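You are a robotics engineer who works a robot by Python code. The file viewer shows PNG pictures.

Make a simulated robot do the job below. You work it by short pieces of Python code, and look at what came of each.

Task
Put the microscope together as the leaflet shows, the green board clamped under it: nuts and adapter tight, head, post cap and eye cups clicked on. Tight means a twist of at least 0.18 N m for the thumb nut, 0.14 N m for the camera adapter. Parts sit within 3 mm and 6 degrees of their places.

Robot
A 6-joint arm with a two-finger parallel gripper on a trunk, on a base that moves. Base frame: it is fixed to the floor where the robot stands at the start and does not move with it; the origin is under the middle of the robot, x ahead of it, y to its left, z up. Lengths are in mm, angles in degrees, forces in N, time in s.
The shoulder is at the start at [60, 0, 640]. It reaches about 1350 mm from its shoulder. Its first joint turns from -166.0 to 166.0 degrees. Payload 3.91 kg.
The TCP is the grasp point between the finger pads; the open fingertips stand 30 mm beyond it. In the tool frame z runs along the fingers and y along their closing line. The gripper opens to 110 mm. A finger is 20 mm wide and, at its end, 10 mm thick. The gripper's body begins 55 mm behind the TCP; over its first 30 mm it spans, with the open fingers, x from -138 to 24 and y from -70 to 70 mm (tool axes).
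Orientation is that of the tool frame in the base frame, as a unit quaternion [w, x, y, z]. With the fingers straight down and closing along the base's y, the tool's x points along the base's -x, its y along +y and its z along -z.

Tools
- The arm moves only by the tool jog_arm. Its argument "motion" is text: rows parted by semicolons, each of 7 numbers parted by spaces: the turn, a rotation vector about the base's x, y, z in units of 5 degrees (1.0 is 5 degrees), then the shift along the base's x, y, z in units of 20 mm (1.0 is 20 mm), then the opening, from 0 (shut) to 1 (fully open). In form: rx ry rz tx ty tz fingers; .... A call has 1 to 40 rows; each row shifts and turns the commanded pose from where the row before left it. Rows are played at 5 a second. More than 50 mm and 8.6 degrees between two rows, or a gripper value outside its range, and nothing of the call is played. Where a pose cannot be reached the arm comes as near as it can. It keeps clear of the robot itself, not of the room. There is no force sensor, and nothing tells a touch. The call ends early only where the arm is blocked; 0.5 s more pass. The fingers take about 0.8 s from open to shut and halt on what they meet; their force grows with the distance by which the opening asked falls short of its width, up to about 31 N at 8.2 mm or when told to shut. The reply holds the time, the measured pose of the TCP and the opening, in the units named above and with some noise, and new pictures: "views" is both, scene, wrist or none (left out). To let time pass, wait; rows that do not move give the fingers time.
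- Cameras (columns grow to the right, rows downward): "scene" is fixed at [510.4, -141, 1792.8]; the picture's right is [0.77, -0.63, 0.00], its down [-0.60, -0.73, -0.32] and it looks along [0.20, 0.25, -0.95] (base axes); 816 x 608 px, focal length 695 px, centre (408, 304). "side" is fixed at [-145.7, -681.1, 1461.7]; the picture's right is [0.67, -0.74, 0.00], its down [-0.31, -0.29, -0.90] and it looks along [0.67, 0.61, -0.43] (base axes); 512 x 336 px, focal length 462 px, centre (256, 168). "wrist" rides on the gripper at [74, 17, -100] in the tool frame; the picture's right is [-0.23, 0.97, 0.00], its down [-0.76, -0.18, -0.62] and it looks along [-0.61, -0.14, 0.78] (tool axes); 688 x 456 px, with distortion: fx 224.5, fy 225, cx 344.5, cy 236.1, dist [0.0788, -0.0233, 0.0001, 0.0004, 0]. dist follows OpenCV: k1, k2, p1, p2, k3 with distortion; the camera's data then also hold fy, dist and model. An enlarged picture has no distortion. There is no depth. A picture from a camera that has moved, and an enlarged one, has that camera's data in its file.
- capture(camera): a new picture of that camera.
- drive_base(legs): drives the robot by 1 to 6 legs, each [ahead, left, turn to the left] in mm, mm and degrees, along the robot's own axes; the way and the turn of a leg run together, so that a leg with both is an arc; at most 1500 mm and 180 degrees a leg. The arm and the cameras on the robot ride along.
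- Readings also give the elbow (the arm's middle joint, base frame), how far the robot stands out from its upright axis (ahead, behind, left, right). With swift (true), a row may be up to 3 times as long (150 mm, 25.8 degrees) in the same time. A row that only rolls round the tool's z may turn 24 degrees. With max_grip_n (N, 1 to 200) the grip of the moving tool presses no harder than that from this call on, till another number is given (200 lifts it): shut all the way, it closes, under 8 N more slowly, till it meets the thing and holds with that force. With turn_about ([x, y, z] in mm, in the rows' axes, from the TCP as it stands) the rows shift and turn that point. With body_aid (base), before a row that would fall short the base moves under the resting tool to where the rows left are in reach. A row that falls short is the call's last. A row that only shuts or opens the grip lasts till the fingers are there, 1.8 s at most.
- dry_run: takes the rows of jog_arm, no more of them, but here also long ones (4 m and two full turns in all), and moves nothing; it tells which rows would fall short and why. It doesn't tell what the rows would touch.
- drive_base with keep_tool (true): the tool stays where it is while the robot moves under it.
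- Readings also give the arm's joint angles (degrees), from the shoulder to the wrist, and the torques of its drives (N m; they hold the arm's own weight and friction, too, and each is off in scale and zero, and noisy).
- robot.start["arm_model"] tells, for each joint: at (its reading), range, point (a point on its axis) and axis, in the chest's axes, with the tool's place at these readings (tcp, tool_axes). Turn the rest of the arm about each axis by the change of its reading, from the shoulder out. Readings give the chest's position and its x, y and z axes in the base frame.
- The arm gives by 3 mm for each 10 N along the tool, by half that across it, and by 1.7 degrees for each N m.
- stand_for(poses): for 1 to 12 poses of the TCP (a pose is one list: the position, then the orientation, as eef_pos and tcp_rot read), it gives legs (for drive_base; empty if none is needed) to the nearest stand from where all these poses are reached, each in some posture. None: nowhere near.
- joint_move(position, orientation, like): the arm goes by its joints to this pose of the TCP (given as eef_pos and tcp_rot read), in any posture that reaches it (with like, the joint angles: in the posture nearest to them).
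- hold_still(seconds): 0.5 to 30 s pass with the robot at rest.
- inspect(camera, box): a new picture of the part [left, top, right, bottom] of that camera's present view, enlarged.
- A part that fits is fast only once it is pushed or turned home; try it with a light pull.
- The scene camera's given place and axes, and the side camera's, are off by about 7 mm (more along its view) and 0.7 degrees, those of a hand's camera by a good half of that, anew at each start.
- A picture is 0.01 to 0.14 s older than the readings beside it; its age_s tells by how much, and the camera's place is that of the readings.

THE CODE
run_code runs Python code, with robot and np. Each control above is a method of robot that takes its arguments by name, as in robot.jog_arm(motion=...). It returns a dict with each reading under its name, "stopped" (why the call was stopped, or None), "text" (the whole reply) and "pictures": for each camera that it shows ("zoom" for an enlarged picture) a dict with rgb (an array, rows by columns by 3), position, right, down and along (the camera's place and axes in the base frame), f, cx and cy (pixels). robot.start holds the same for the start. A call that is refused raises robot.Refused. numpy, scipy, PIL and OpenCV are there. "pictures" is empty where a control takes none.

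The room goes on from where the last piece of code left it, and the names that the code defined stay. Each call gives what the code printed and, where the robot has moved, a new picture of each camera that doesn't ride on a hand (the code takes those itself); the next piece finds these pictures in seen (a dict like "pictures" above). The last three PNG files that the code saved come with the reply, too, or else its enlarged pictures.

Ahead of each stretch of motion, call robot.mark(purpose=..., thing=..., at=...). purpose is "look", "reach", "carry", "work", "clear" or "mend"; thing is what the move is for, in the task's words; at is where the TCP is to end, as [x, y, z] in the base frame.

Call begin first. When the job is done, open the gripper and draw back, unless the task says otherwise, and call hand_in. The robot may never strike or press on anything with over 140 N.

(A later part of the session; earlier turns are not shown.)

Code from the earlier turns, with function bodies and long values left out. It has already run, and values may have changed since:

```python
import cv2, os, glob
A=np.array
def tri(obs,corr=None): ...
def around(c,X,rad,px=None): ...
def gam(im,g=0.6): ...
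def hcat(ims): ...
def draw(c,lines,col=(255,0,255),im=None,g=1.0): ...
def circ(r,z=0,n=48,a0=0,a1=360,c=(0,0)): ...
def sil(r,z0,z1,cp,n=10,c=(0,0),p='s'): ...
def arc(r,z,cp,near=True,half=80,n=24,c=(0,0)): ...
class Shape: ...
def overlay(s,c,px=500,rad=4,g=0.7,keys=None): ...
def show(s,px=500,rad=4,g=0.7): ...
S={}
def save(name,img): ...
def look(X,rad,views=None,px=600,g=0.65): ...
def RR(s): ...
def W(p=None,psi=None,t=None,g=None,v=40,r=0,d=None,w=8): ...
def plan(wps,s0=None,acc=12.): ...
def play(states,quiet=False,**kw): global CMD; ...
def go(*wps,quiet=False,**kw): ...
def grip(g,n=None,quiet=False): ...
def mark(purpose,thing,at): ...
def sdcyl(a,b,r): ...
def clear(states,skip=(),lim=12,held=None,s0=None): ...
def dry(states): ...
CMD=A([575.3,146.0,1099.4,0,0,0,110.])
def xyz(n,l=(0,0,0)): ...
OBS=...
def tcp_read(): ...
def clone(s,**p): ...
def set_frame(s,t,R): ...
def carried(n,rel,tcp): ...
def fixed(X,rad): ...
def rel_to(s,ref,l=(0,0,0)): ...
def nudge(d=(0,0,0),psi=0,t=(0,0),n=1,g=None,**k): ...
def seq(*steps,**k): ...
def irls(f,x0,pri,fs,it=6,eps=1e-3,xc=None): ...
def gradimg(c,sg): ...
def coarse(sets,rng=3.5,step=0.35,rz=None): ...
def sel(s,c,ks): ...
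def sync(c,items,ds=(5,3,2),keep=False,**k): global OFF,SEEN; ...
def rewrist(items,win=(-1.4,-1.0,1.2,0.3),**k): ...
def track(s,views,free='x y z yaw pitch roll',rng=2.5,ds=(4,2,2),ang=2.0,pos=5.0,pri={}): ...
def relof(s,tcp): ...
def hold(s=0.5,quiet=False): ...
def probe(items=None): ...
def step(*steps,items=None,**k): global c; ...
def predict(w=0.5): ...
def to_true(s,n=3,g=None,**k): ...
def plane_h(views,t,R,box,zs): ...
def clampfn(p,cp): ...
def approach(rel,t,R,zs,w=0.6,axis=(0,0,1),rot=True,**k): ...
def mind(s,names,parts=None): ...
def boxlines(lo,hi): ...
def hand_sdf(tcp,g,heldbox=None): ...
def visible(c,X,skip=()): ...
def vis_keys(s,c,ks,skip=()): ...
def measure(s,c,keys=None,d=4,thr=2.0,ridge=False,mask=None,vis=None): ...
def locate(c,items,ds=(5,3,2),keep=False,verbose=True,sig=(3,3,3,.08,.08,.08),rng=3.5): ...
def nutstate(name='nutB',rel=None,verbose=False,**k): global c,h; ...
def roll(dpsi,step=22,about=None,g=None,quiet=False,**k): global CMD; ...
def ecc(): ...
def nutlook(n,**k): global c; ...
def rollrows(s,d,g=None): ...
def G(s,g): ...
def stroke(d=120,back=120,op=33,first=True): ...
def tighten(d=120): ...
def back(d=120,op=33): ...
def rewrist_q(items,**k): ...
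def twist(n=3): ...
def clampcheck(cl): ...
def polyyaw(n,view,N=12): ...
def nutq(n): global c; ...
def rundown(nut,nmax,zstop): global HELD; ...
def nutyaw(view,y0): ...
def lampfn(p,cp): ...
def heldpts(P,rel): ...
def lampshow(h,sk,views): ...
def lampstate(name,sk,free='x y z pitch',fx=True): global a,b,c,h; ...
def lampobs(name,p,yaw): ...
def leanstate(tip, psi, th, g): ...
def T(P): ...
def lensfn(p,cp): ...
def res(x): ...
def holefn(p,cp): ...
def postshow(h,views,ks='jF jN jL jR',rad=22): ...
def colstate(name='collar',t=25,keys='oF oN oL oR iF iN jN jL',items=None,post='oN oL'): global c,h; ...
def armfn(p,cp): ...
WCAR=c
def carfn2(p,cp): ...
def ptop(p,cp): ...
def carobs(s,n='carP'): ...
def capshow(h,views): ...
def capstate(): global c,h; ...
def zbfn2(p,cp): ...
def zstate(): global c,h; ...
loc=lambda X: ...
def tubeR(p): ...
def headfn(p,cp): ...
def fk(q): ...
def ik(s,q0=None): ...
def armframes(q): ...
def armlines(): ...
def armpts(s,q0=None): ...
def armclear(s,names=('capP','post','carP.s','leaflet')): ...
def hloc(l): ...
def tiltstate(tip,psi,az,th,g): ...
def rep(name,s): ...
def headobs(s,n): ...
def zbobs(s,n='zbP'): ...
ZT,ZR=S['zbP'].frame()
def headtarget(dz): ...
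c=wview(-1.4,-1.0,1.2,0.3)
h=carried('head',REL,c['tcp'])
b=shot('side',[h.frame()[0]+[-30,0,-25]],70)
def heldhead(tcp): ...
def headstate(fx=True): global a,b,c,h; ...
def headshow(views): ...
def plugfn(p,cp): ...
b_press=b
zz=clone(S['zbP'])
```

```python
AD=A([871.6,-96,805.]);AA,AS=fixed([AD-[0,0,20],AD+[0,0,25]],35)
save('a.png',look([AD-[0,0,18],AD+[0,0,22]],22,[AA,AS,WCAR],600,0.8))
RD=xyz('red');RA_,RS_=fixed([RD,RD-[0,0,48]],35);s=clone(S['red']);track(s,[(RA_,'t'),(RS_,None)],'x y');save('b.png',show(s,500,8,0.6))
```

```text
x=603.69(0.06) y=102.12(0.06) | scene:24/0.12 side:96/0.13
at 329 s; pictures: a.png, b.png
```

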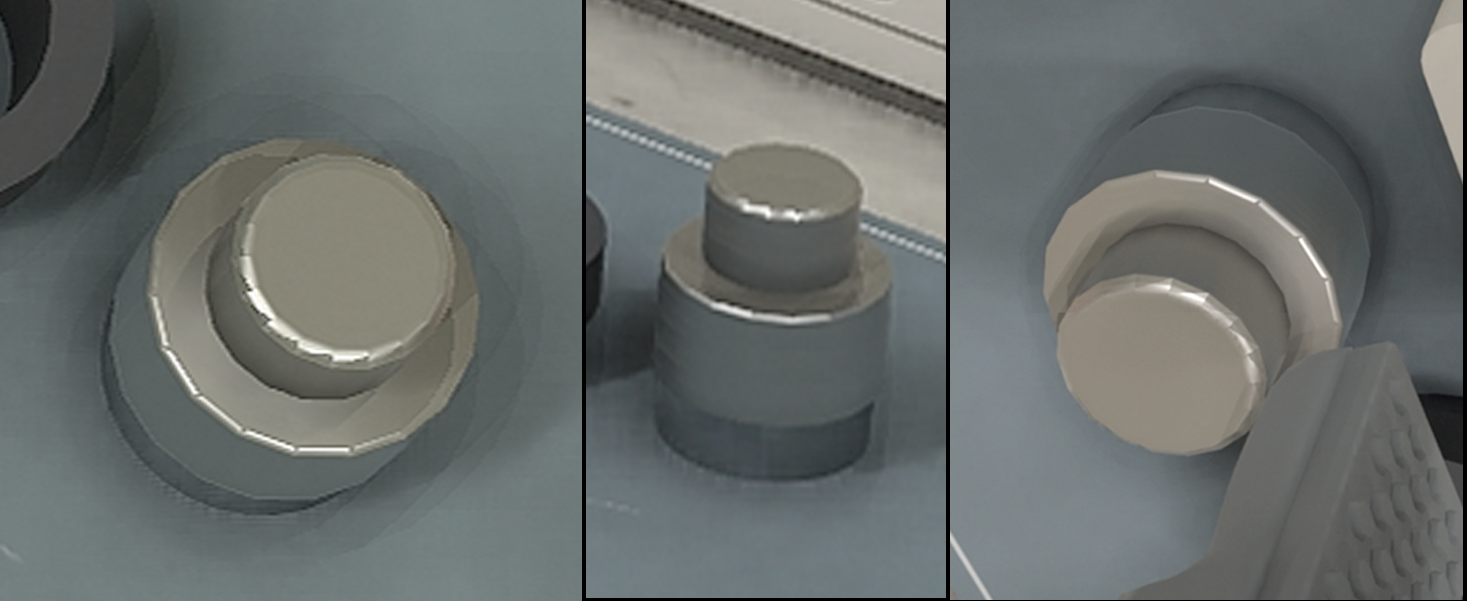

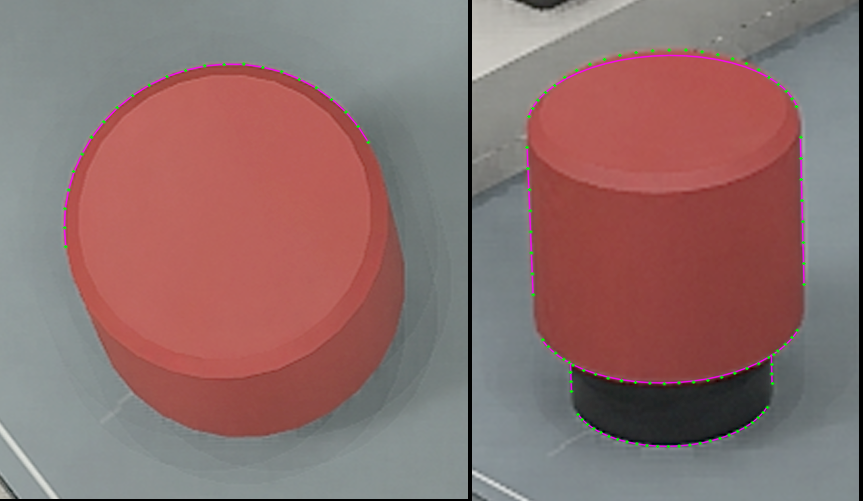

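```python
def adfn(p,cp):
    d={'tf':arc(p['rs'],p['hs']-0.8,cp,False,85),'tn':arc(p['rs'],p['hs']-0.8,cp,True,70),'sb':arc(p['rs'],0,cp,True,70),'on':arc(p['r'],-0.5,cp,True,80),'b':arc(p['r'],-p['hb']+0.4,cp,True,75)}
    d.update(sil(p['rs'],1,p['hs']-2,cp,6,p='ss'));d.update(sil(p['r'],-2,-p['hb']+2,cp,8))
    d['e']=arc(p['rt'],-p['hb']-p['ht']+0.4,cp,True,70);d.update(sil(p['rt'],-p['hb']-3,-p['hb']-p['ht']+1,cp,5,p='u'))
    return d
S['adp']=ad=Shape(adfn,'',x=871.6,y=-96,z=812,r=14.9,rs=10,hs=12,hb=16,rt=9,ht=8)
va,vb,vw=[around(v_,[AD-[0,0,18],AD+[0,0,22]],22,600) for v_ in(AA,AS,WCAR)]
X,e_=tri([(va,(343,258)),(vb,(785-586,176)),(vw,(1160-950,368))]);print(X,e_);ad.p.update(x=X[0],y=X[1],z=X[2]-12)
track(ad,[(AA,'tf sb on b s0 s1'),(AS,'tf sb on s0 s1 ss0 ss1 b'),(WCAR,'tf sb on b')],'x y z r rs hs hb',rng=0,ds=(10,6,3,2));save('a.png',show(ad,500,6,0.8))
print(np.degrees(np.arctan2(264.4,675-62)))
```

```text
[871.19540783 -97.29682171 825.90520756] [0.28 0.21 0.41]
x=871.30(0.05) y=-97.27(0.03) z=814.01(0.10) r=14.84(0.04) rs=9.91(0.04) hs=11.77(0.16) hb=17.38(0.11) | scene:111/0.26 side:121/0.22 wrist:91/0.42
23.33156895358063
at 329 s; pictures: a.png
```

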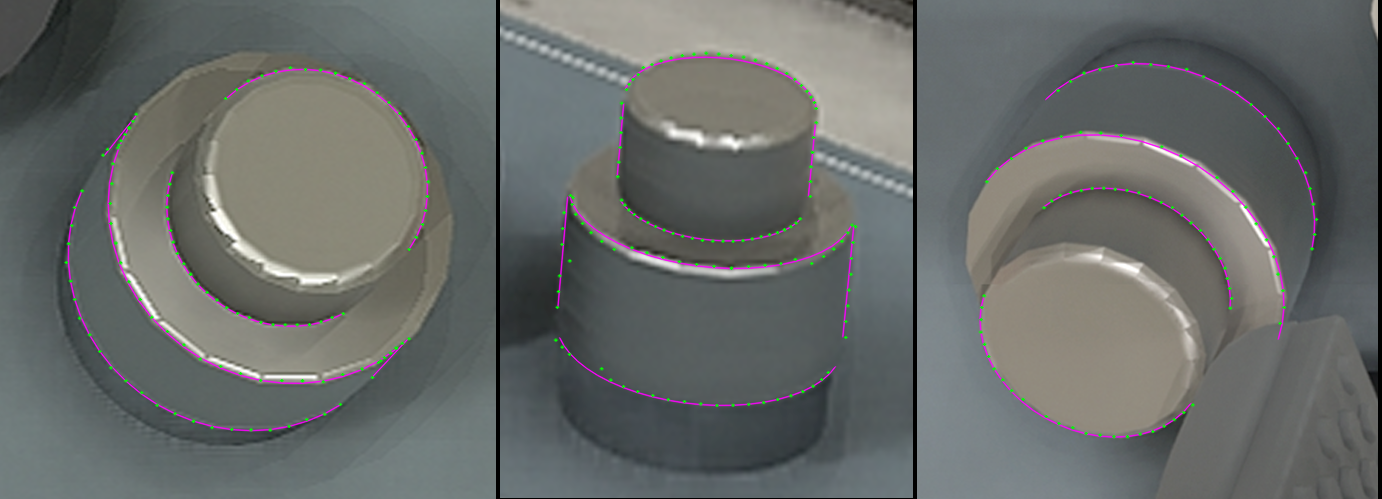

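```python
S['headP']=clone(h);S['headP'].p.update(x=675.4,y=264.45,z=1014.8,pitch=-0.65,roll=-0.15);S['headP'].own=('headP',);headobs(S['headP'],'headP')
ADp=xyz('adp');OBS['adp']=sdcyl([ADp[0],ADp[1],788],[ADp[0],ADp[1],826],15)
s1=CMD+[-0.8,0,-2.4,0,0,0,0];s0=G(s1,40)
wp=[W(d=(0,0,55),v=22,r=18),W((700,150,1090),t=(4,0),v=40,r=50),W((ADp[0]+0.5,ADp[1],960),psi=89,t=(0,0),g=42,r=45,v=40),W((ADp[0]+0.5,ADp[1],856),v=20)]
st=plan(wp,s0);clear(st,lim=30,s0=s0);print(len(st))
```

```text
clearance: fing-headP.port 4.2@[674, 256, 1034, 89], fing-adp 5.5@[872, -97, 856, 89], fing-headP.tR 6.1@[674, 256, 1034, 89], fing-headP.bar 8.2@[674, 256, 1034, 89], fing-headP.tL 8.8@[674, 256, 1034, 89], fing-headP.box 10.2@[674, 256, 1034, 89], fing-cupB 26.5@[872, -97, 856, 89], fing-zbP.b 29.8@[674, 256, 1034, 89]
19
at 329 s; pictures: none, as the robot has not moved
```

```python
mark('clear','head',CMD[:3]+[0,0,55]);play([s1,s0],quiet=True);HELD=None
wp[-1]=W((ADp[0]+0.5,ADp[1],862),v=20)
mark('reach','camera adapter',[ADp[0],ADp[1],830]);go(*wp)
c=rewrist({'adp':'tf sb b','ep2':'l','mat':'R F','cupB':'i'});WAD=c
save('a.png',overlay(S['adp'],c,600,14,0.8,keys='tf sb b'))
a,b=fixed([ZT-[0,0,70],ZT+[0,0,70],ZT+[130,0,60]],70);SC5,SD5=a,b
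hp=S['headP'];track(hp,[(a,'pi po ps0 ps1 pb tiL toL tiR toR tsL0 tsL1 tsR0 tsR1 rbR abR'),(b,'pi po tiR toR tiL toL tsR0 tsR1 tbR tbL')],'x y z yaw pitch roll',rng=1.5);print(rel_to(hp,S['stand']));save('b.png',show(hp,700,10,0.7))
```

```text
t=335.0 meas [872.8, -96.6, 864.3, 89.35, 0.24, 0.08, 41.5] err [1.0, 0.67, 2.3, 0.35, 0.24, 0.08] tq [0.0, -48.66, -1.12, -20.21, 0.34, -0.45, -0.11] j6 -96.1 
view k [ 1.31  0.53  0.14  0.02 -0.02  0.03] sd [0.16 0.16 0.07] adp:69/0.45 ep2:30/0.72 mat:9/1.62 cupB:29/0.25
seen [872.14 -96.01 865.05  89.19   0.2    0.25  41.5 ] seen-meas [-0.66  0.59  0.75 -0.17 -0.04  0.17] seen-cmd [0.34 1.26 3.05 0.19 0.2  0.25]
x=675.74(0.04) y=263.56(0.10) z=1015.88(0.19) yaw=-0.89(0.04) pitch=-0.64(0.07) roll=0.01(0.07) | scene:293/0.16 side:38/1.15
[ 20.05  -0.66 207.87   0.12  -0.64   0.01]
at 335 s; pictures: scene, side, a.png, b.png
```

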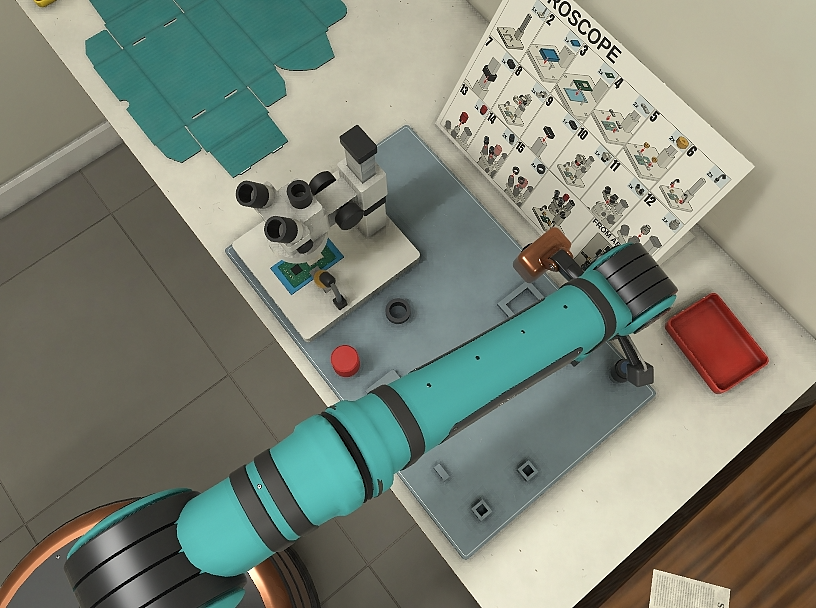

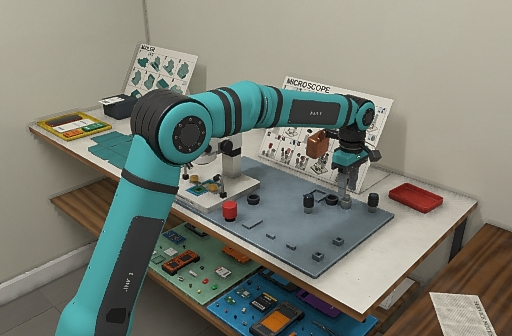

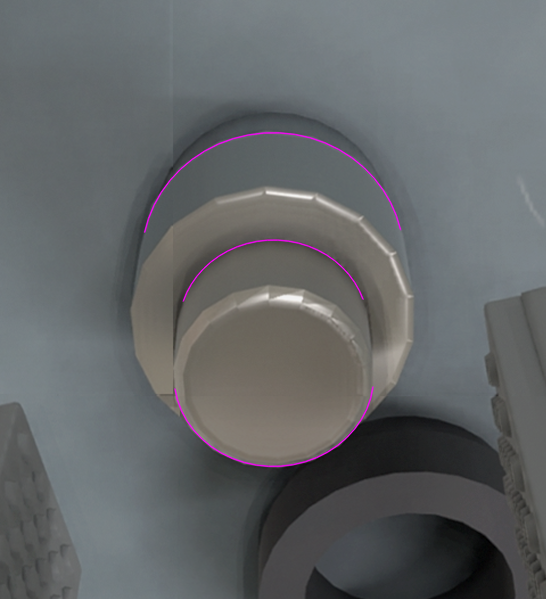

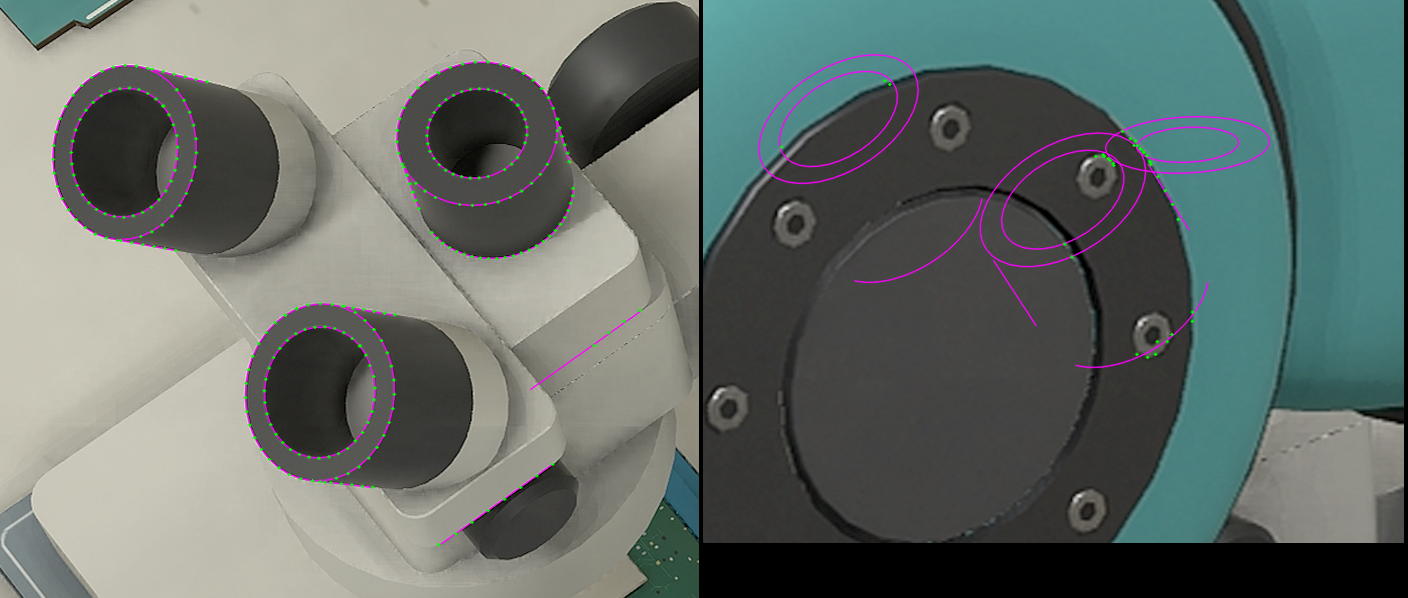

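```python
hp.p['z']=1014.85;track(hp,[(a,'pi po ps0 ps1 pb tiL toL tiR toR tsL0 tsL1 tsR0 tsR1 rbR abR')],'x y yaw pitch roll',rng=0,ds=(5,3,2));headobs(hp,'headP')
go(W((ADp[0]-0.1,ADp[1]-0.7,830.3-1.5),psi=88.85,g=39,v=14));grip(0)
c=rewrist({'ep2':'l','mat':'R F','cupB':'i'});h=clone(S['adp']);track(h,[(c,'tf sb b')],'x y z',rng=1.5,pri=dict(z=0.3));REL=relof(h,c['tcp']);print(REL[0])
save('a.png',overlay(h,c,600,14,0.8))
OBS.pop('adp');REL=(REL[0],np.diag([-1.,1,-1]))
PO,PR=hp.frame();ADP=np.r_[circ(15,0,20),circ(15,-18,20),circ(9,-26,16)];HP=(heldpts(ADP,REL),30)
pa=PR[:,2];tl=np.degrees(np.cross([0,0,1.],pa))[:2];print(PO,tl)
def adstate_for(dz,psi):
    s=A([0,0,0,psi,*tl,0.]);s[:3]=PO+pa*(18+dz)-RR(s)@REL[0];return s
e=adstate_for(8+3.5,188)-A([0.2,0.7,0.2,0,0,0,0]);print(e)
wp=[W(d=(0,0,16),v=10),W(d=(0,0,70),v=30,r=30),W((740,90,1100),psi=140,v=40,r=60),W((e[0],e[1],1110),psi=e[3],t=e[4:6],v=38,r=22),W(e[:3],v=12)]
st=plan(wp);clear(st,lim=30,held=HP,skip=('mat',));print(len(st));dry(st)
```

```text
x=675.91(0.02) y=264.11(0.03) yaw=-0.91(0.04) pitch=-0.67(0.07) roll=0.09(0.08) | scene:294/0.21
t=336.1 meas [870.3, -96.8, 830.9, 88.7, 0.24, 0.08, 39.0] err [-0.9, 1.17, 2.1, -0.15, 0.24, 0.08] tq [0.55, -50.11, -0.18, -20.13, 0.28, -0.42, -0.1] j6 -95.6 
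t=336.6 meas [872.6, -97.7, 831.1, 88.7, 0.33, 0.16, 28.6] err [1.4, 0.27, 2.3, -0.15, 0.33, 0.16] tq [0.68, -47.74, 0.05, -20.55, 0.31, -0.58, -0.03] j6 -95.7 
view k [-0.19 -0.1  -0.71  0.03 -0.09  0.01] sd [0.14 0.15 0.06] ep2:29/0.45 cupB:21/0.16
seen [871.7  -97.45 831.62  88.66   0.19   0.2   28.6 ] seen-meas [-0.9   0.25  0.52 -0.04 -0.13  0.04] seen-cmd [ 0.51  0.51  2.82 -0.19  0.19  0.2 ]
x=871.51(0.03) y=-97.71(0.07) z=814.40(0.12) | wrist:67/0.46
[ 0.31506047  0.12272496 17.21365872]
[ 675.90588886  264.10911653 1014.85      ] [ 0.07889177 -0.66836211]
[ 674.8319205   263.42248129 1061.35670446  188.            0.07889177   -0.66836211    0.        ]
clearance: held-headP.port 3.3@[675, 263, 1061, 188], held-cupB 11.6@[871, -98, 832, 89], fing-cupB 16.2@[871, -98, 832, 89], fing-headP.port 16.5@[675, 263, 1061, 188], fing-headP.tL 22.3@[675, 263, 1061, 188], held-headP.bar 25.1@[675, 263, 1061, 188], held-headP.box 25.3@[675, 263, 1061, 188], held-headP.tR 26.4@[675, 263, 1061, 188], held-headP.tL 27.2@[675, 263, 1061, 188], fing-headP.tR 28.3@[675, 263, 1061, 188]
22
every row is in reach
at 337 s; pictures: scene, side, a.png
```

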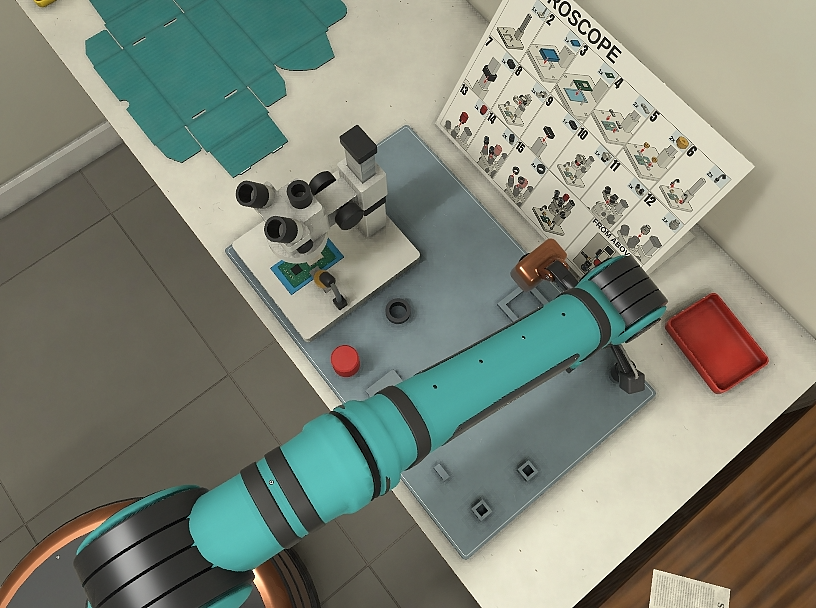

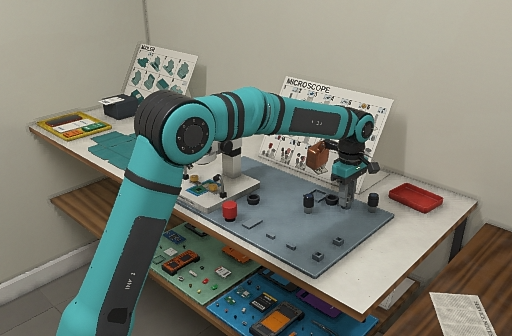

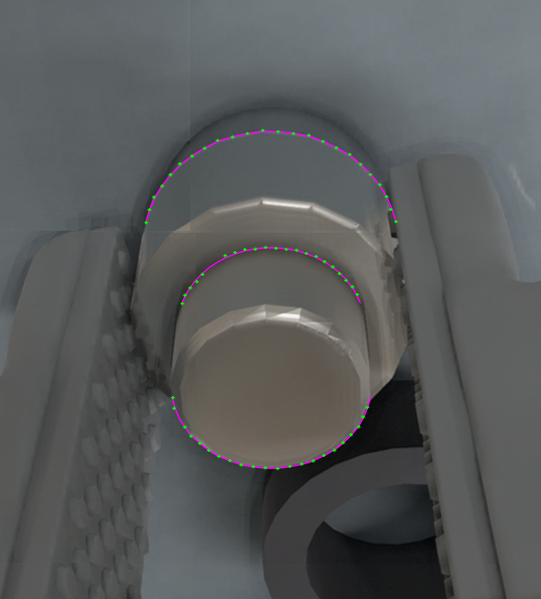

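```python
e=adstate_for(8+3.5,176)-A([0.2,0.7,0.2,0,0,0,0])
wp=[W(d=(0,0,16),v=10),W(d=(0,0,70),v=30,r=30),W((740,90,1100),psi=135,v=40,r=60),W((e[0],e[1],1110),psi=e[3],t=e[4:6],v=38,r=22),W(e[:3],v=12)]
mark('carry','camera adapter',e[:3]-[0,0,11]);go(*wp)
HELD=([0,0,24],[30,30,38])
HI7={'headP':'po pb tiL toL tiR toR rL rR rFL rFR','capP':'oF oN oL oR','carP':'oN oL oR aL aR','stand':'bN bL bR bF'}
def adstate(fx=True,free='x y z'):
    global c,h,a,b
    c=rewrist(HI7,verbose=False);h=carried('adp',REL,c['tcp']);track(h,[(c,'tf sb b')],free,rng=0,ds=(6,3,2),pri=dict(z=0.5))
    r=rel_to(h,S['headP'],(0,0,-26));print('   thread end rel port',r[[0,1,2,4,5]],'in hand',relof(h,c['tcp'])[0].round(2))
    if fx: a,b=fixed([PO-[0,0,15],PO+[0,0,40]],35)
    return r
def adshow(views):
    ims=[]
    for vv in views:
        v=around(vv,[PO-[0,0,10],PO+[0,0,30]],26,700);cv=h.curves(vv);s_=S['headP'].curves(vv)
        im=draw(v,[cv[k] for k in('tf sb b' if vv['name']=='wrist' else 'b e u0 u1').split()],g=0.6);ims.append(draw(v,[s_['pi'],s_['po']],(0,255,255),im))
    return hcat(ims)
adstate();save('a.png',adshow((c,b)));save('b.png',cv2.resize(gam(c['rgb'],0.8),None,fx=0.4,fy=0.4,interpolation=cv2.INTER_AREA))
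```

```text
t=342.0 meas [675.5, 263.5, 1062.2, 176.22, -0.02, -0.69, 28.6] err [0.64, 0.01, 0.84, 0.22, -0.1, -0.02] tq [0.1, -33.87, -1.09, -19.53, 0.15, -0.29, -0.06] j6 -152.8 
seen [ 675.03  263.69 1062.13  176.17   -0.06   -0.64   28.6 ] seen-meas [-0.47  0.19 -0.07 -0.04 -0.03  0.05] seen-cmd [ 0.17  0.2   0.77  0.17 -0.14  0.03]
x=675.47(0.08) y=263.61(0.04) z=1044.83(0.15) | wrist:66/0.66
   thread end rel port [-0.09 -0.52  3.99 -0.02  0.14] in hand [ 0.25  0.05 17.3 ]
at 342 s; pictures: scene, side, a.png, b.png
```

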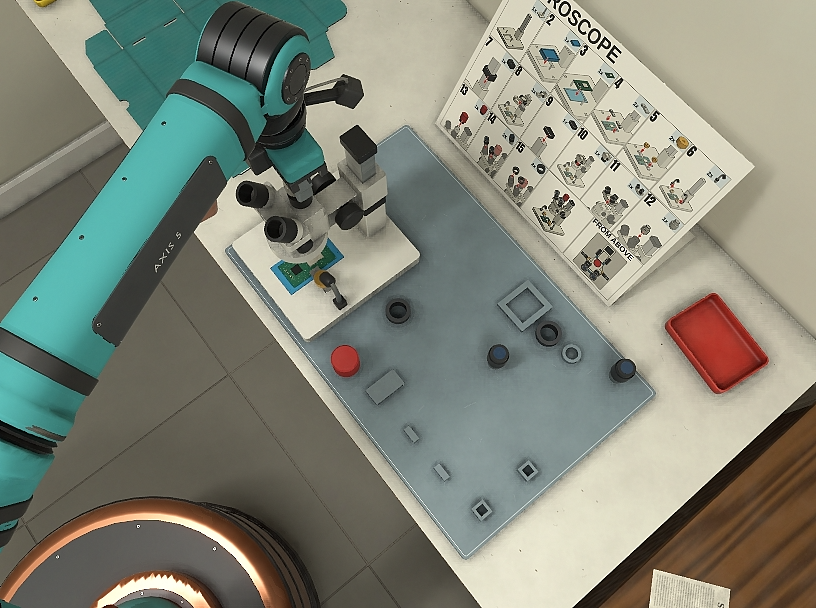

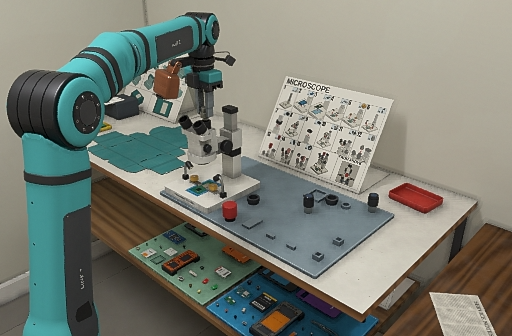

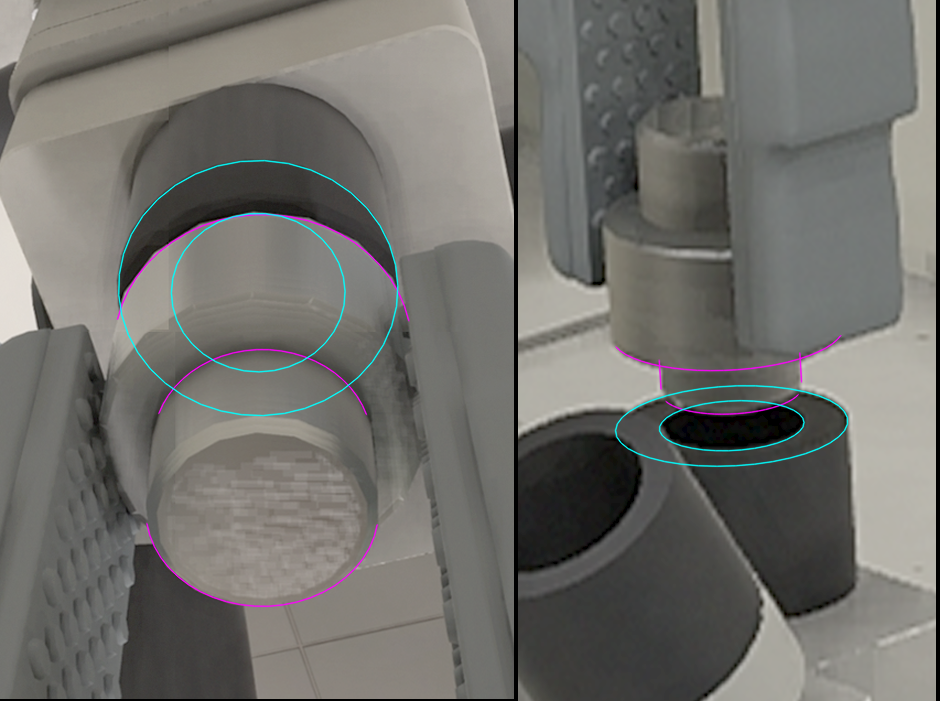

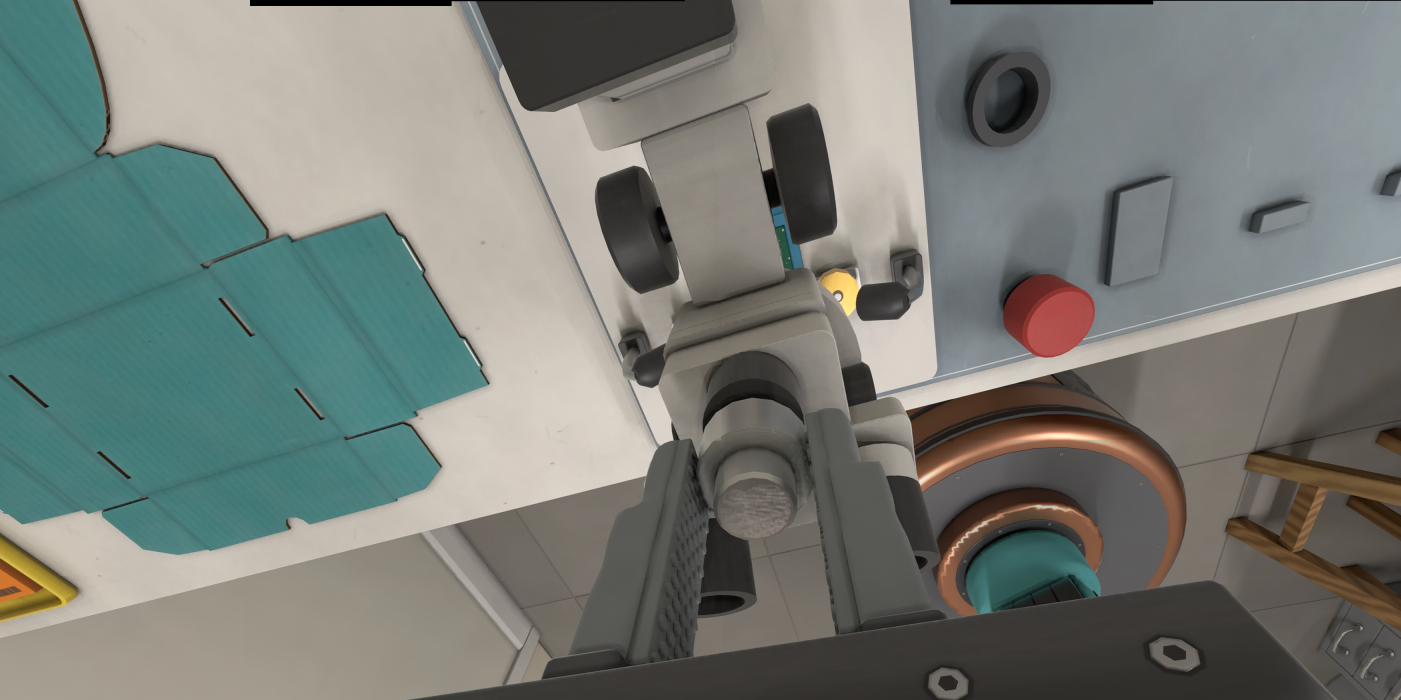

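```python
seq((0.1,0.35,-3.5),(0.03,0,-3.7));r_=adstate();save('a.png',adshow((c,b)))
```

```text
t=342.8 meas [674.6, 264.9, 1054.7, 176.22, -0.02, -0.69, 28.6] err [-0.39, 1.06, 0.54, 0.22, -0.1, -0.02] tq [-0.42, -33.91, -0.76, -20.5, 0.26, -0.25, 0.0] j6 -152.7 
seen [ 675.1   264.82 1055.2   176.16   -0.13   -0.59   28.6 ] seen-meas [ 0.5  -0.08  0.5  -0.05 -0.11  0.09] seen-cmd [ 0.11  0.98  1.04  0.16 -0.21  0.07]
x=675.53(0.08) y=264.72(0.04) z=1037.92(0.14) | wrist:67/0.63
   thread end rel port [-0.15  0.55 -2.93 -0.06  0.21] in hand [ 0.26  0.04 17.28]
at 343 s; pictures: scene, side, a.png
```

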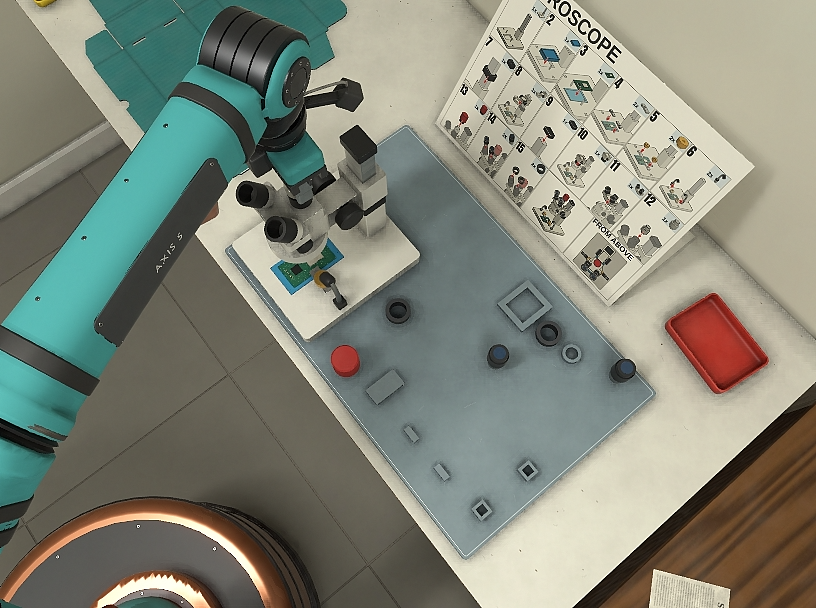

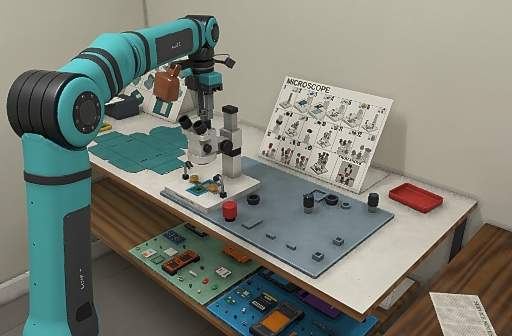

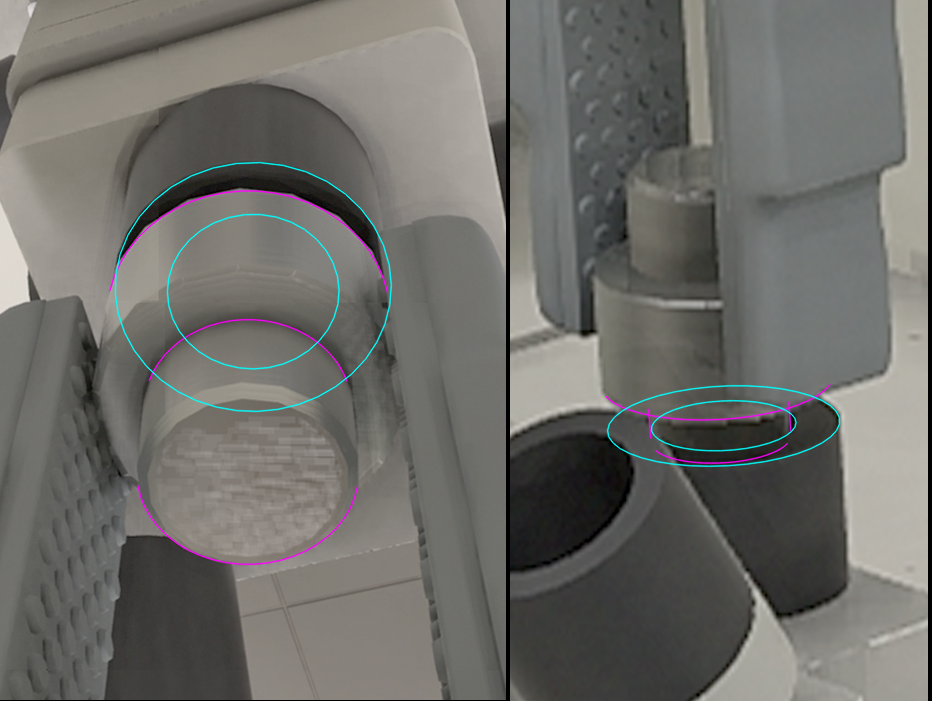

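```python
seq((0.05,-0.15,-3.8));r_=adstate();save('a.png',adshow((c,b)))
```

```text
t=343.3 meas [675.2, 264.0, 1051.8, 176.22, -0.14, -0.68, 28.6] err [0.16, 0.31, 1.44, 0.22, -0.22, -0.02] tq [0.54, -33.85, -0.81, -19.95, 0.21, 0.12, -0.08] j6 -152.7 
seen [ 675.21  264.36 1052.54  176.17   -0.13   -0.65   28.6 ] seen-meas [ 0.01  0.36  0.74 -0.04  0.01  0.03] seen-cmd [ 0.17  0.67  2.18  0.17 -0.21  0.02]
x=675.71(0.09) y=264.25(0.04) z=1035.38(0.17) | wrist:62/0.71
   thread end rel port [ 0.03  0.07 -5.47 -0.01  0.21] in hand [ 0.31  0.05 17.16]
at 343 s; pictures: scene, side, a.png
```

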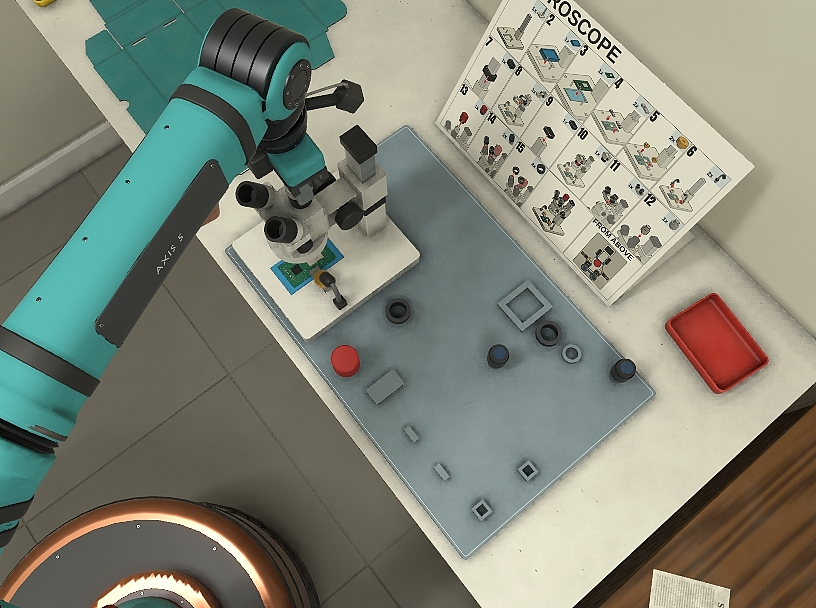

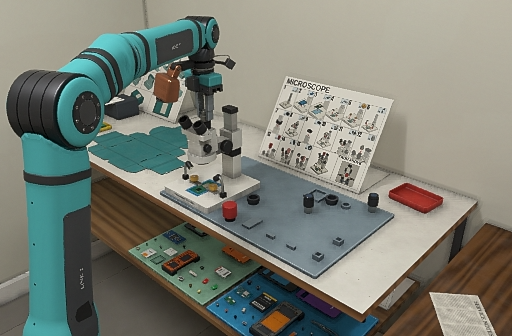

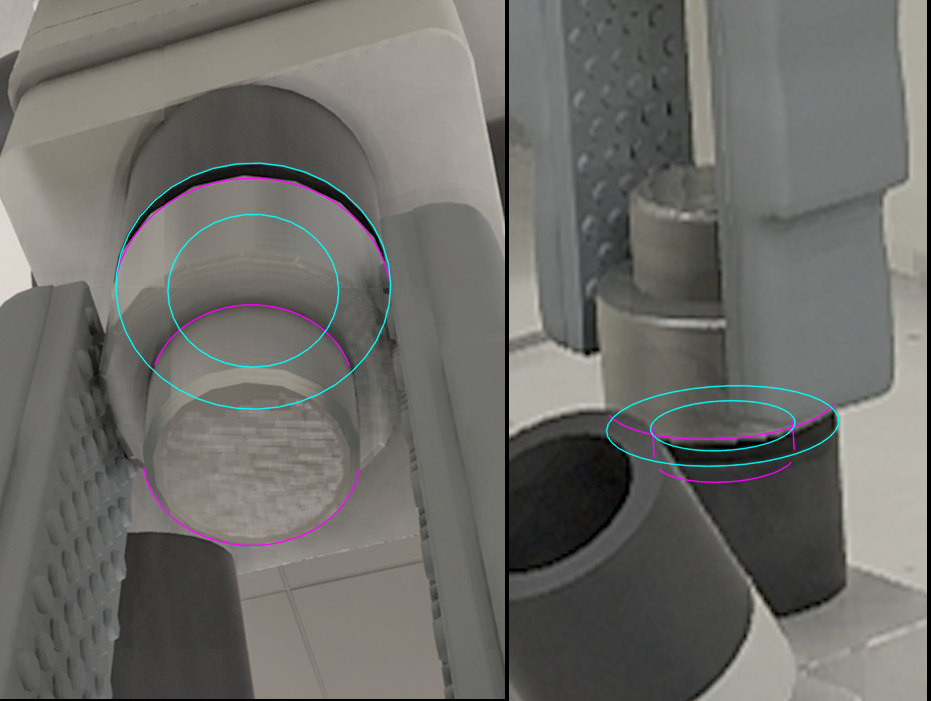

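```python
mark('work','camera adapter',CMD[:3]-[0,0,0.8])
seq((0,0,-0.8),quiet=True);play(rollrows(CMD,-180));r_=adstate();save('a.png',adshow((c,b)))
```

```text
t=346.0 meas [676.4, 264.4, 1052.3, -3.78, 0.08, -0.92, 28.6] err [1.36, 0.71, 2.74, 0.22, 0.01, -0.25] tq [1.3, -33.52, -0.47, -18.57, -0.23, -0.02, -0.11] j6 27.0 
seen [ 675.43  263.7  1051.71   -3.49    0.05   -0.84   28.6 ] seen-meas [-0.97 -0.7  -0.59  0.29 -0.03  0.08] seen-cmd [ 0.39  0.01  2.15  0.51 -0.03 -0.18]
x=675.46(0.08) y=263.79(0.04) z=1034.29(0.13) | wrist:67/0.50
   thread end rel port [-0.13 -0.31 -6.56 -0.18 -0.02] in hand [ 0.23  0.06 17.42]
at 346 s; pictures: scene, side, a.png
```

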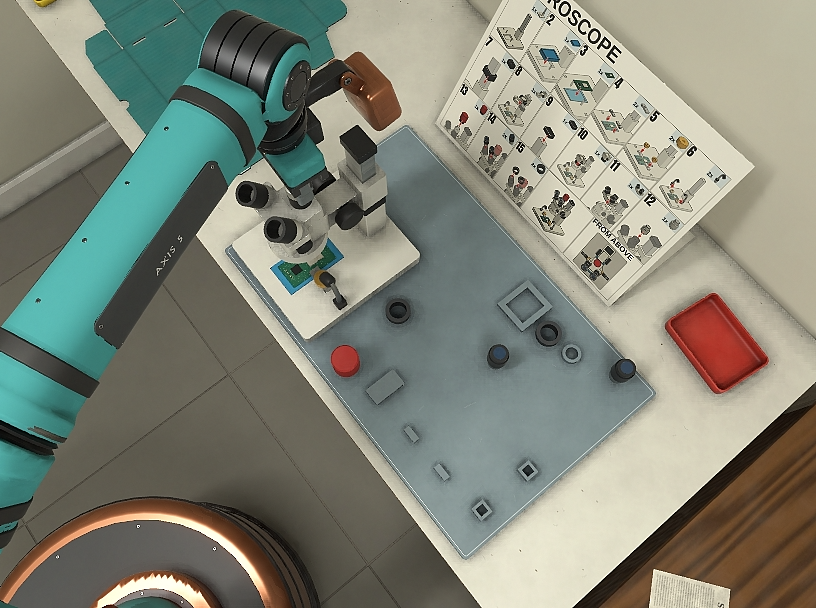

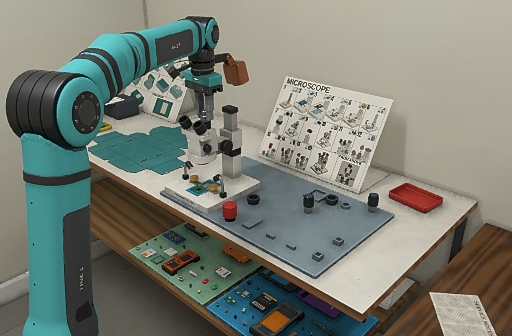

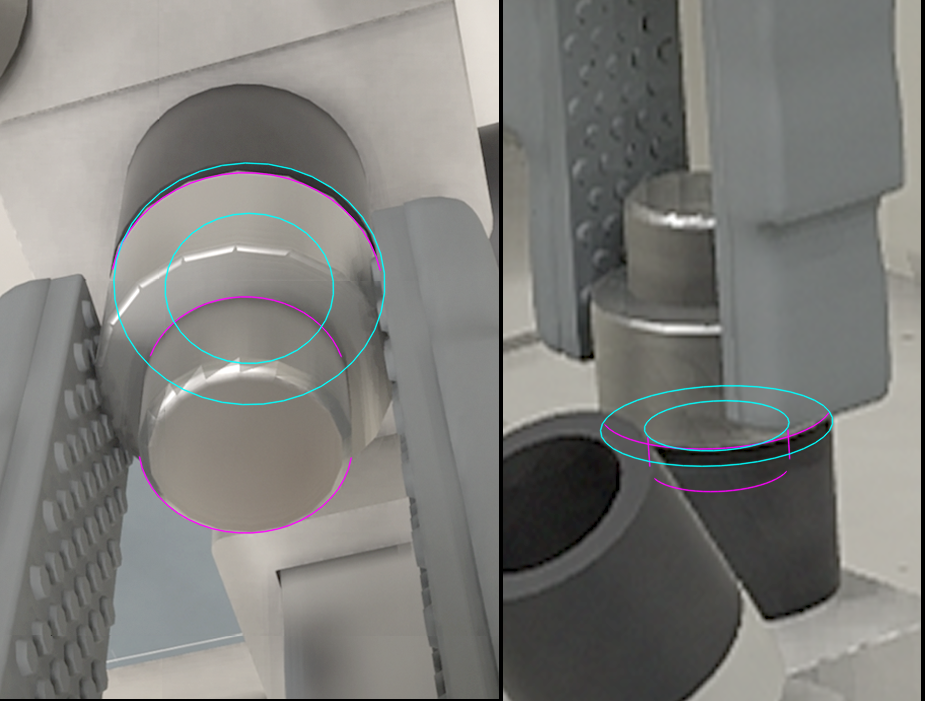

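```python
play(rollrows(CMD,-126));back(306,38);HELD=([0,0,25],[30,30,38])
def adfree(z0):
    global c,h,a,b
    c=rewrist(HI7,verbose=False);h=clone(S['adp']);t,R=S['headP'].frame();set_frame(h,t+R[:,2]*z0,R);track(h,[(c,'tf sb b')],'x y z',rng=0,ds=(6,3,2),pri=dict(x=0.05,y=0.05))
    r=rel_to(h,S['headP']);print('   body top above port',r[:3],'hand rel',((c['tcp'][0]-t)@R).round(2),'head',rel_to(S['headP'],S['stand'])[:4]);a,b=fixed([PO-[0,0,15],PO+[0,0,40]],35);return r
r_=adfree(19.2);save('a.png',adshow((c,b)))
```

```text
t=348.0 meas [676.1, 264.4, 1052.0, -130.1, -0.22, -0.61, 28.6] err [1.06, 0.71, 2.44, -0.1, -0.3, 0.06] tq [0.0, -30.92, -1.09, -19.0, 0.17, -0.66, -0.13] j6 153.4 
seen [ 675.05  263.82 1049.8   176.4     0.06   -0.58   37.7 ] seen-meas [ 0.75 -0.08 -0.2   0.07 -0.03 -0.01] seen-cmd [ 0.01  0.13  0.25  0.4  -0.02  0.08]
x=675.68(0.05) y=264.08(0.03) z=1033.61(0.09) | wrist:42/0.78
   body top above port [-0.01 -0.01 18.77] hand rel [-0.45 -0.25 34.96] head [ 20.21  -0.1  206.84   0.1 ]
at 352 s; pictures: scene, side, a.png
```

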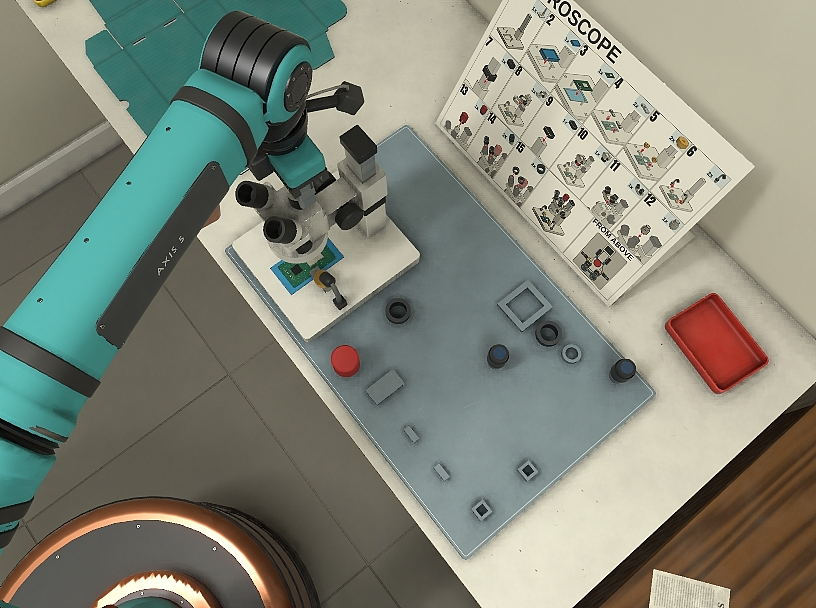

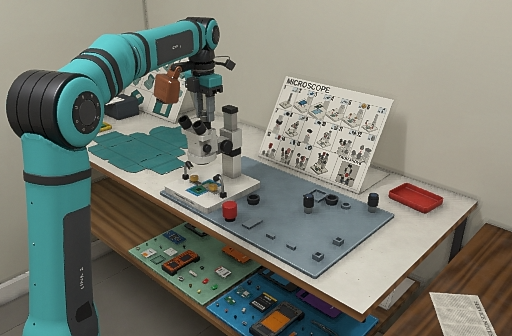

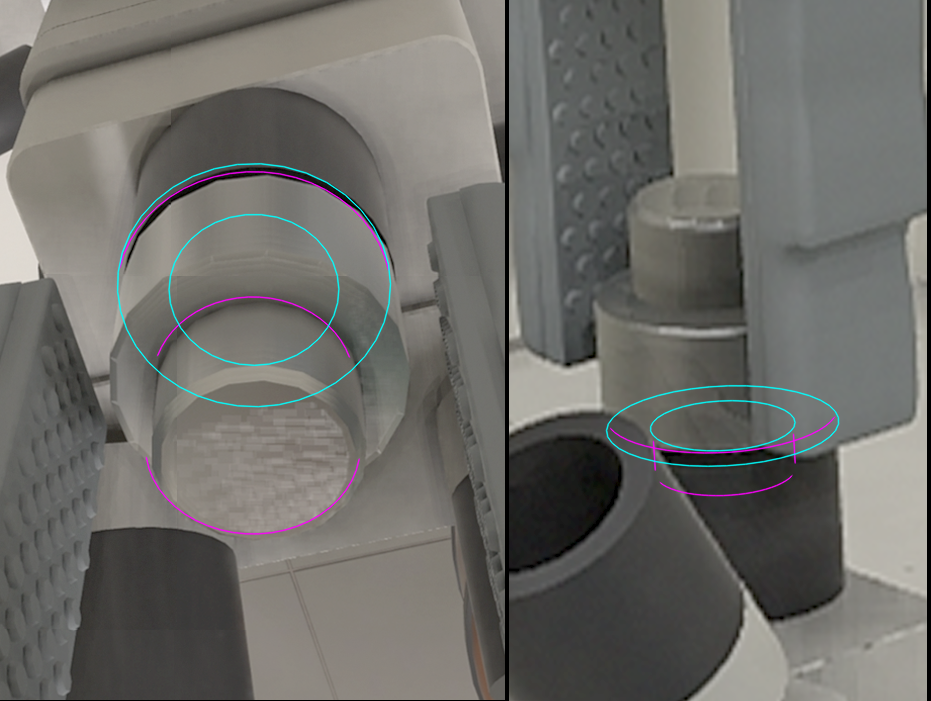

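```python
HI8={'capP':'oF oN oL oR','carP':'oN oL oR aL aR','stand':'bN bL bR bF','cupA':'i','red':'t'}
def headnow(wk='po pb rL rR rFL rFR'):
    global c,a,b,PO,PR
    c=rewrist(HI8,verbose=False);a,b=fixed([PO+[-70,0,-40],PO+[15,0,40]],60)
    track(hp,[(a,'tiL toL tiR toR tsR0 tsR1 abR'),(b,'tiR toR tiL toL tsR0 tsR1 tbR tbL')]+([(c,wk)] if wk else []),'x y z yaw pitch roll',rng=0,ds=(8,5,3,2));print('   head',rel_to(hp,S['stand']));PO,PR=hp.frame();headobs(hp,'headP')
def adnow(z0):
    global h
    h=clone(S['adp']);set_frame(h,PO+PR[:,2]*z0,PR);track(h,[(c,'tf sb b'),(b,'tf sb b')],'x y z',rng=0,ds=(6,3,2),pri=dict(x=0.15,y=0.15))
    r=rel_to(h,hp);print('   body top above port',r[:3],'hand rel',((c['tcp'][0]-PO)@PR).round(2));return r
headnow('pb rL rR rFL rFR');r_=adnow(19.2);save('a.png',adshow((c,b)));save('b.png',show(hp,520,8,0.7))
```

```text
seen [ 675.54  263.99 1049.72  176.26    0.06   -0.46   37.7 ] seen-meas [ 1.24  0.09 -0.28 -0.07 -0.04  0.11] seen-cmd [ 0.5   0.31  0.16  0.26 -0.02  0.2 ]
x=674.99(0.04) y=263.61(0.05) z=1015.01(0.17) yaw=-1.67(0.04) pitch=-0.66(0.17) roll=0.06(0.06) | scene:165/0.21 side:210/0.17 wrist:19/0.96
   head [ 19.3   -0.62 207.    -0.67  -0.66   0.06]
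x=674.92(0.06) y=263.53(0.04) z=1034.23(0.09) | wrist:29/0.66 side:41/0.26
   body top above port [ 0.16 -0.07 19.22] hand rel [ 0.94  0.44 34.7 ]
at 352 s; pictures: a.png, b.png
```

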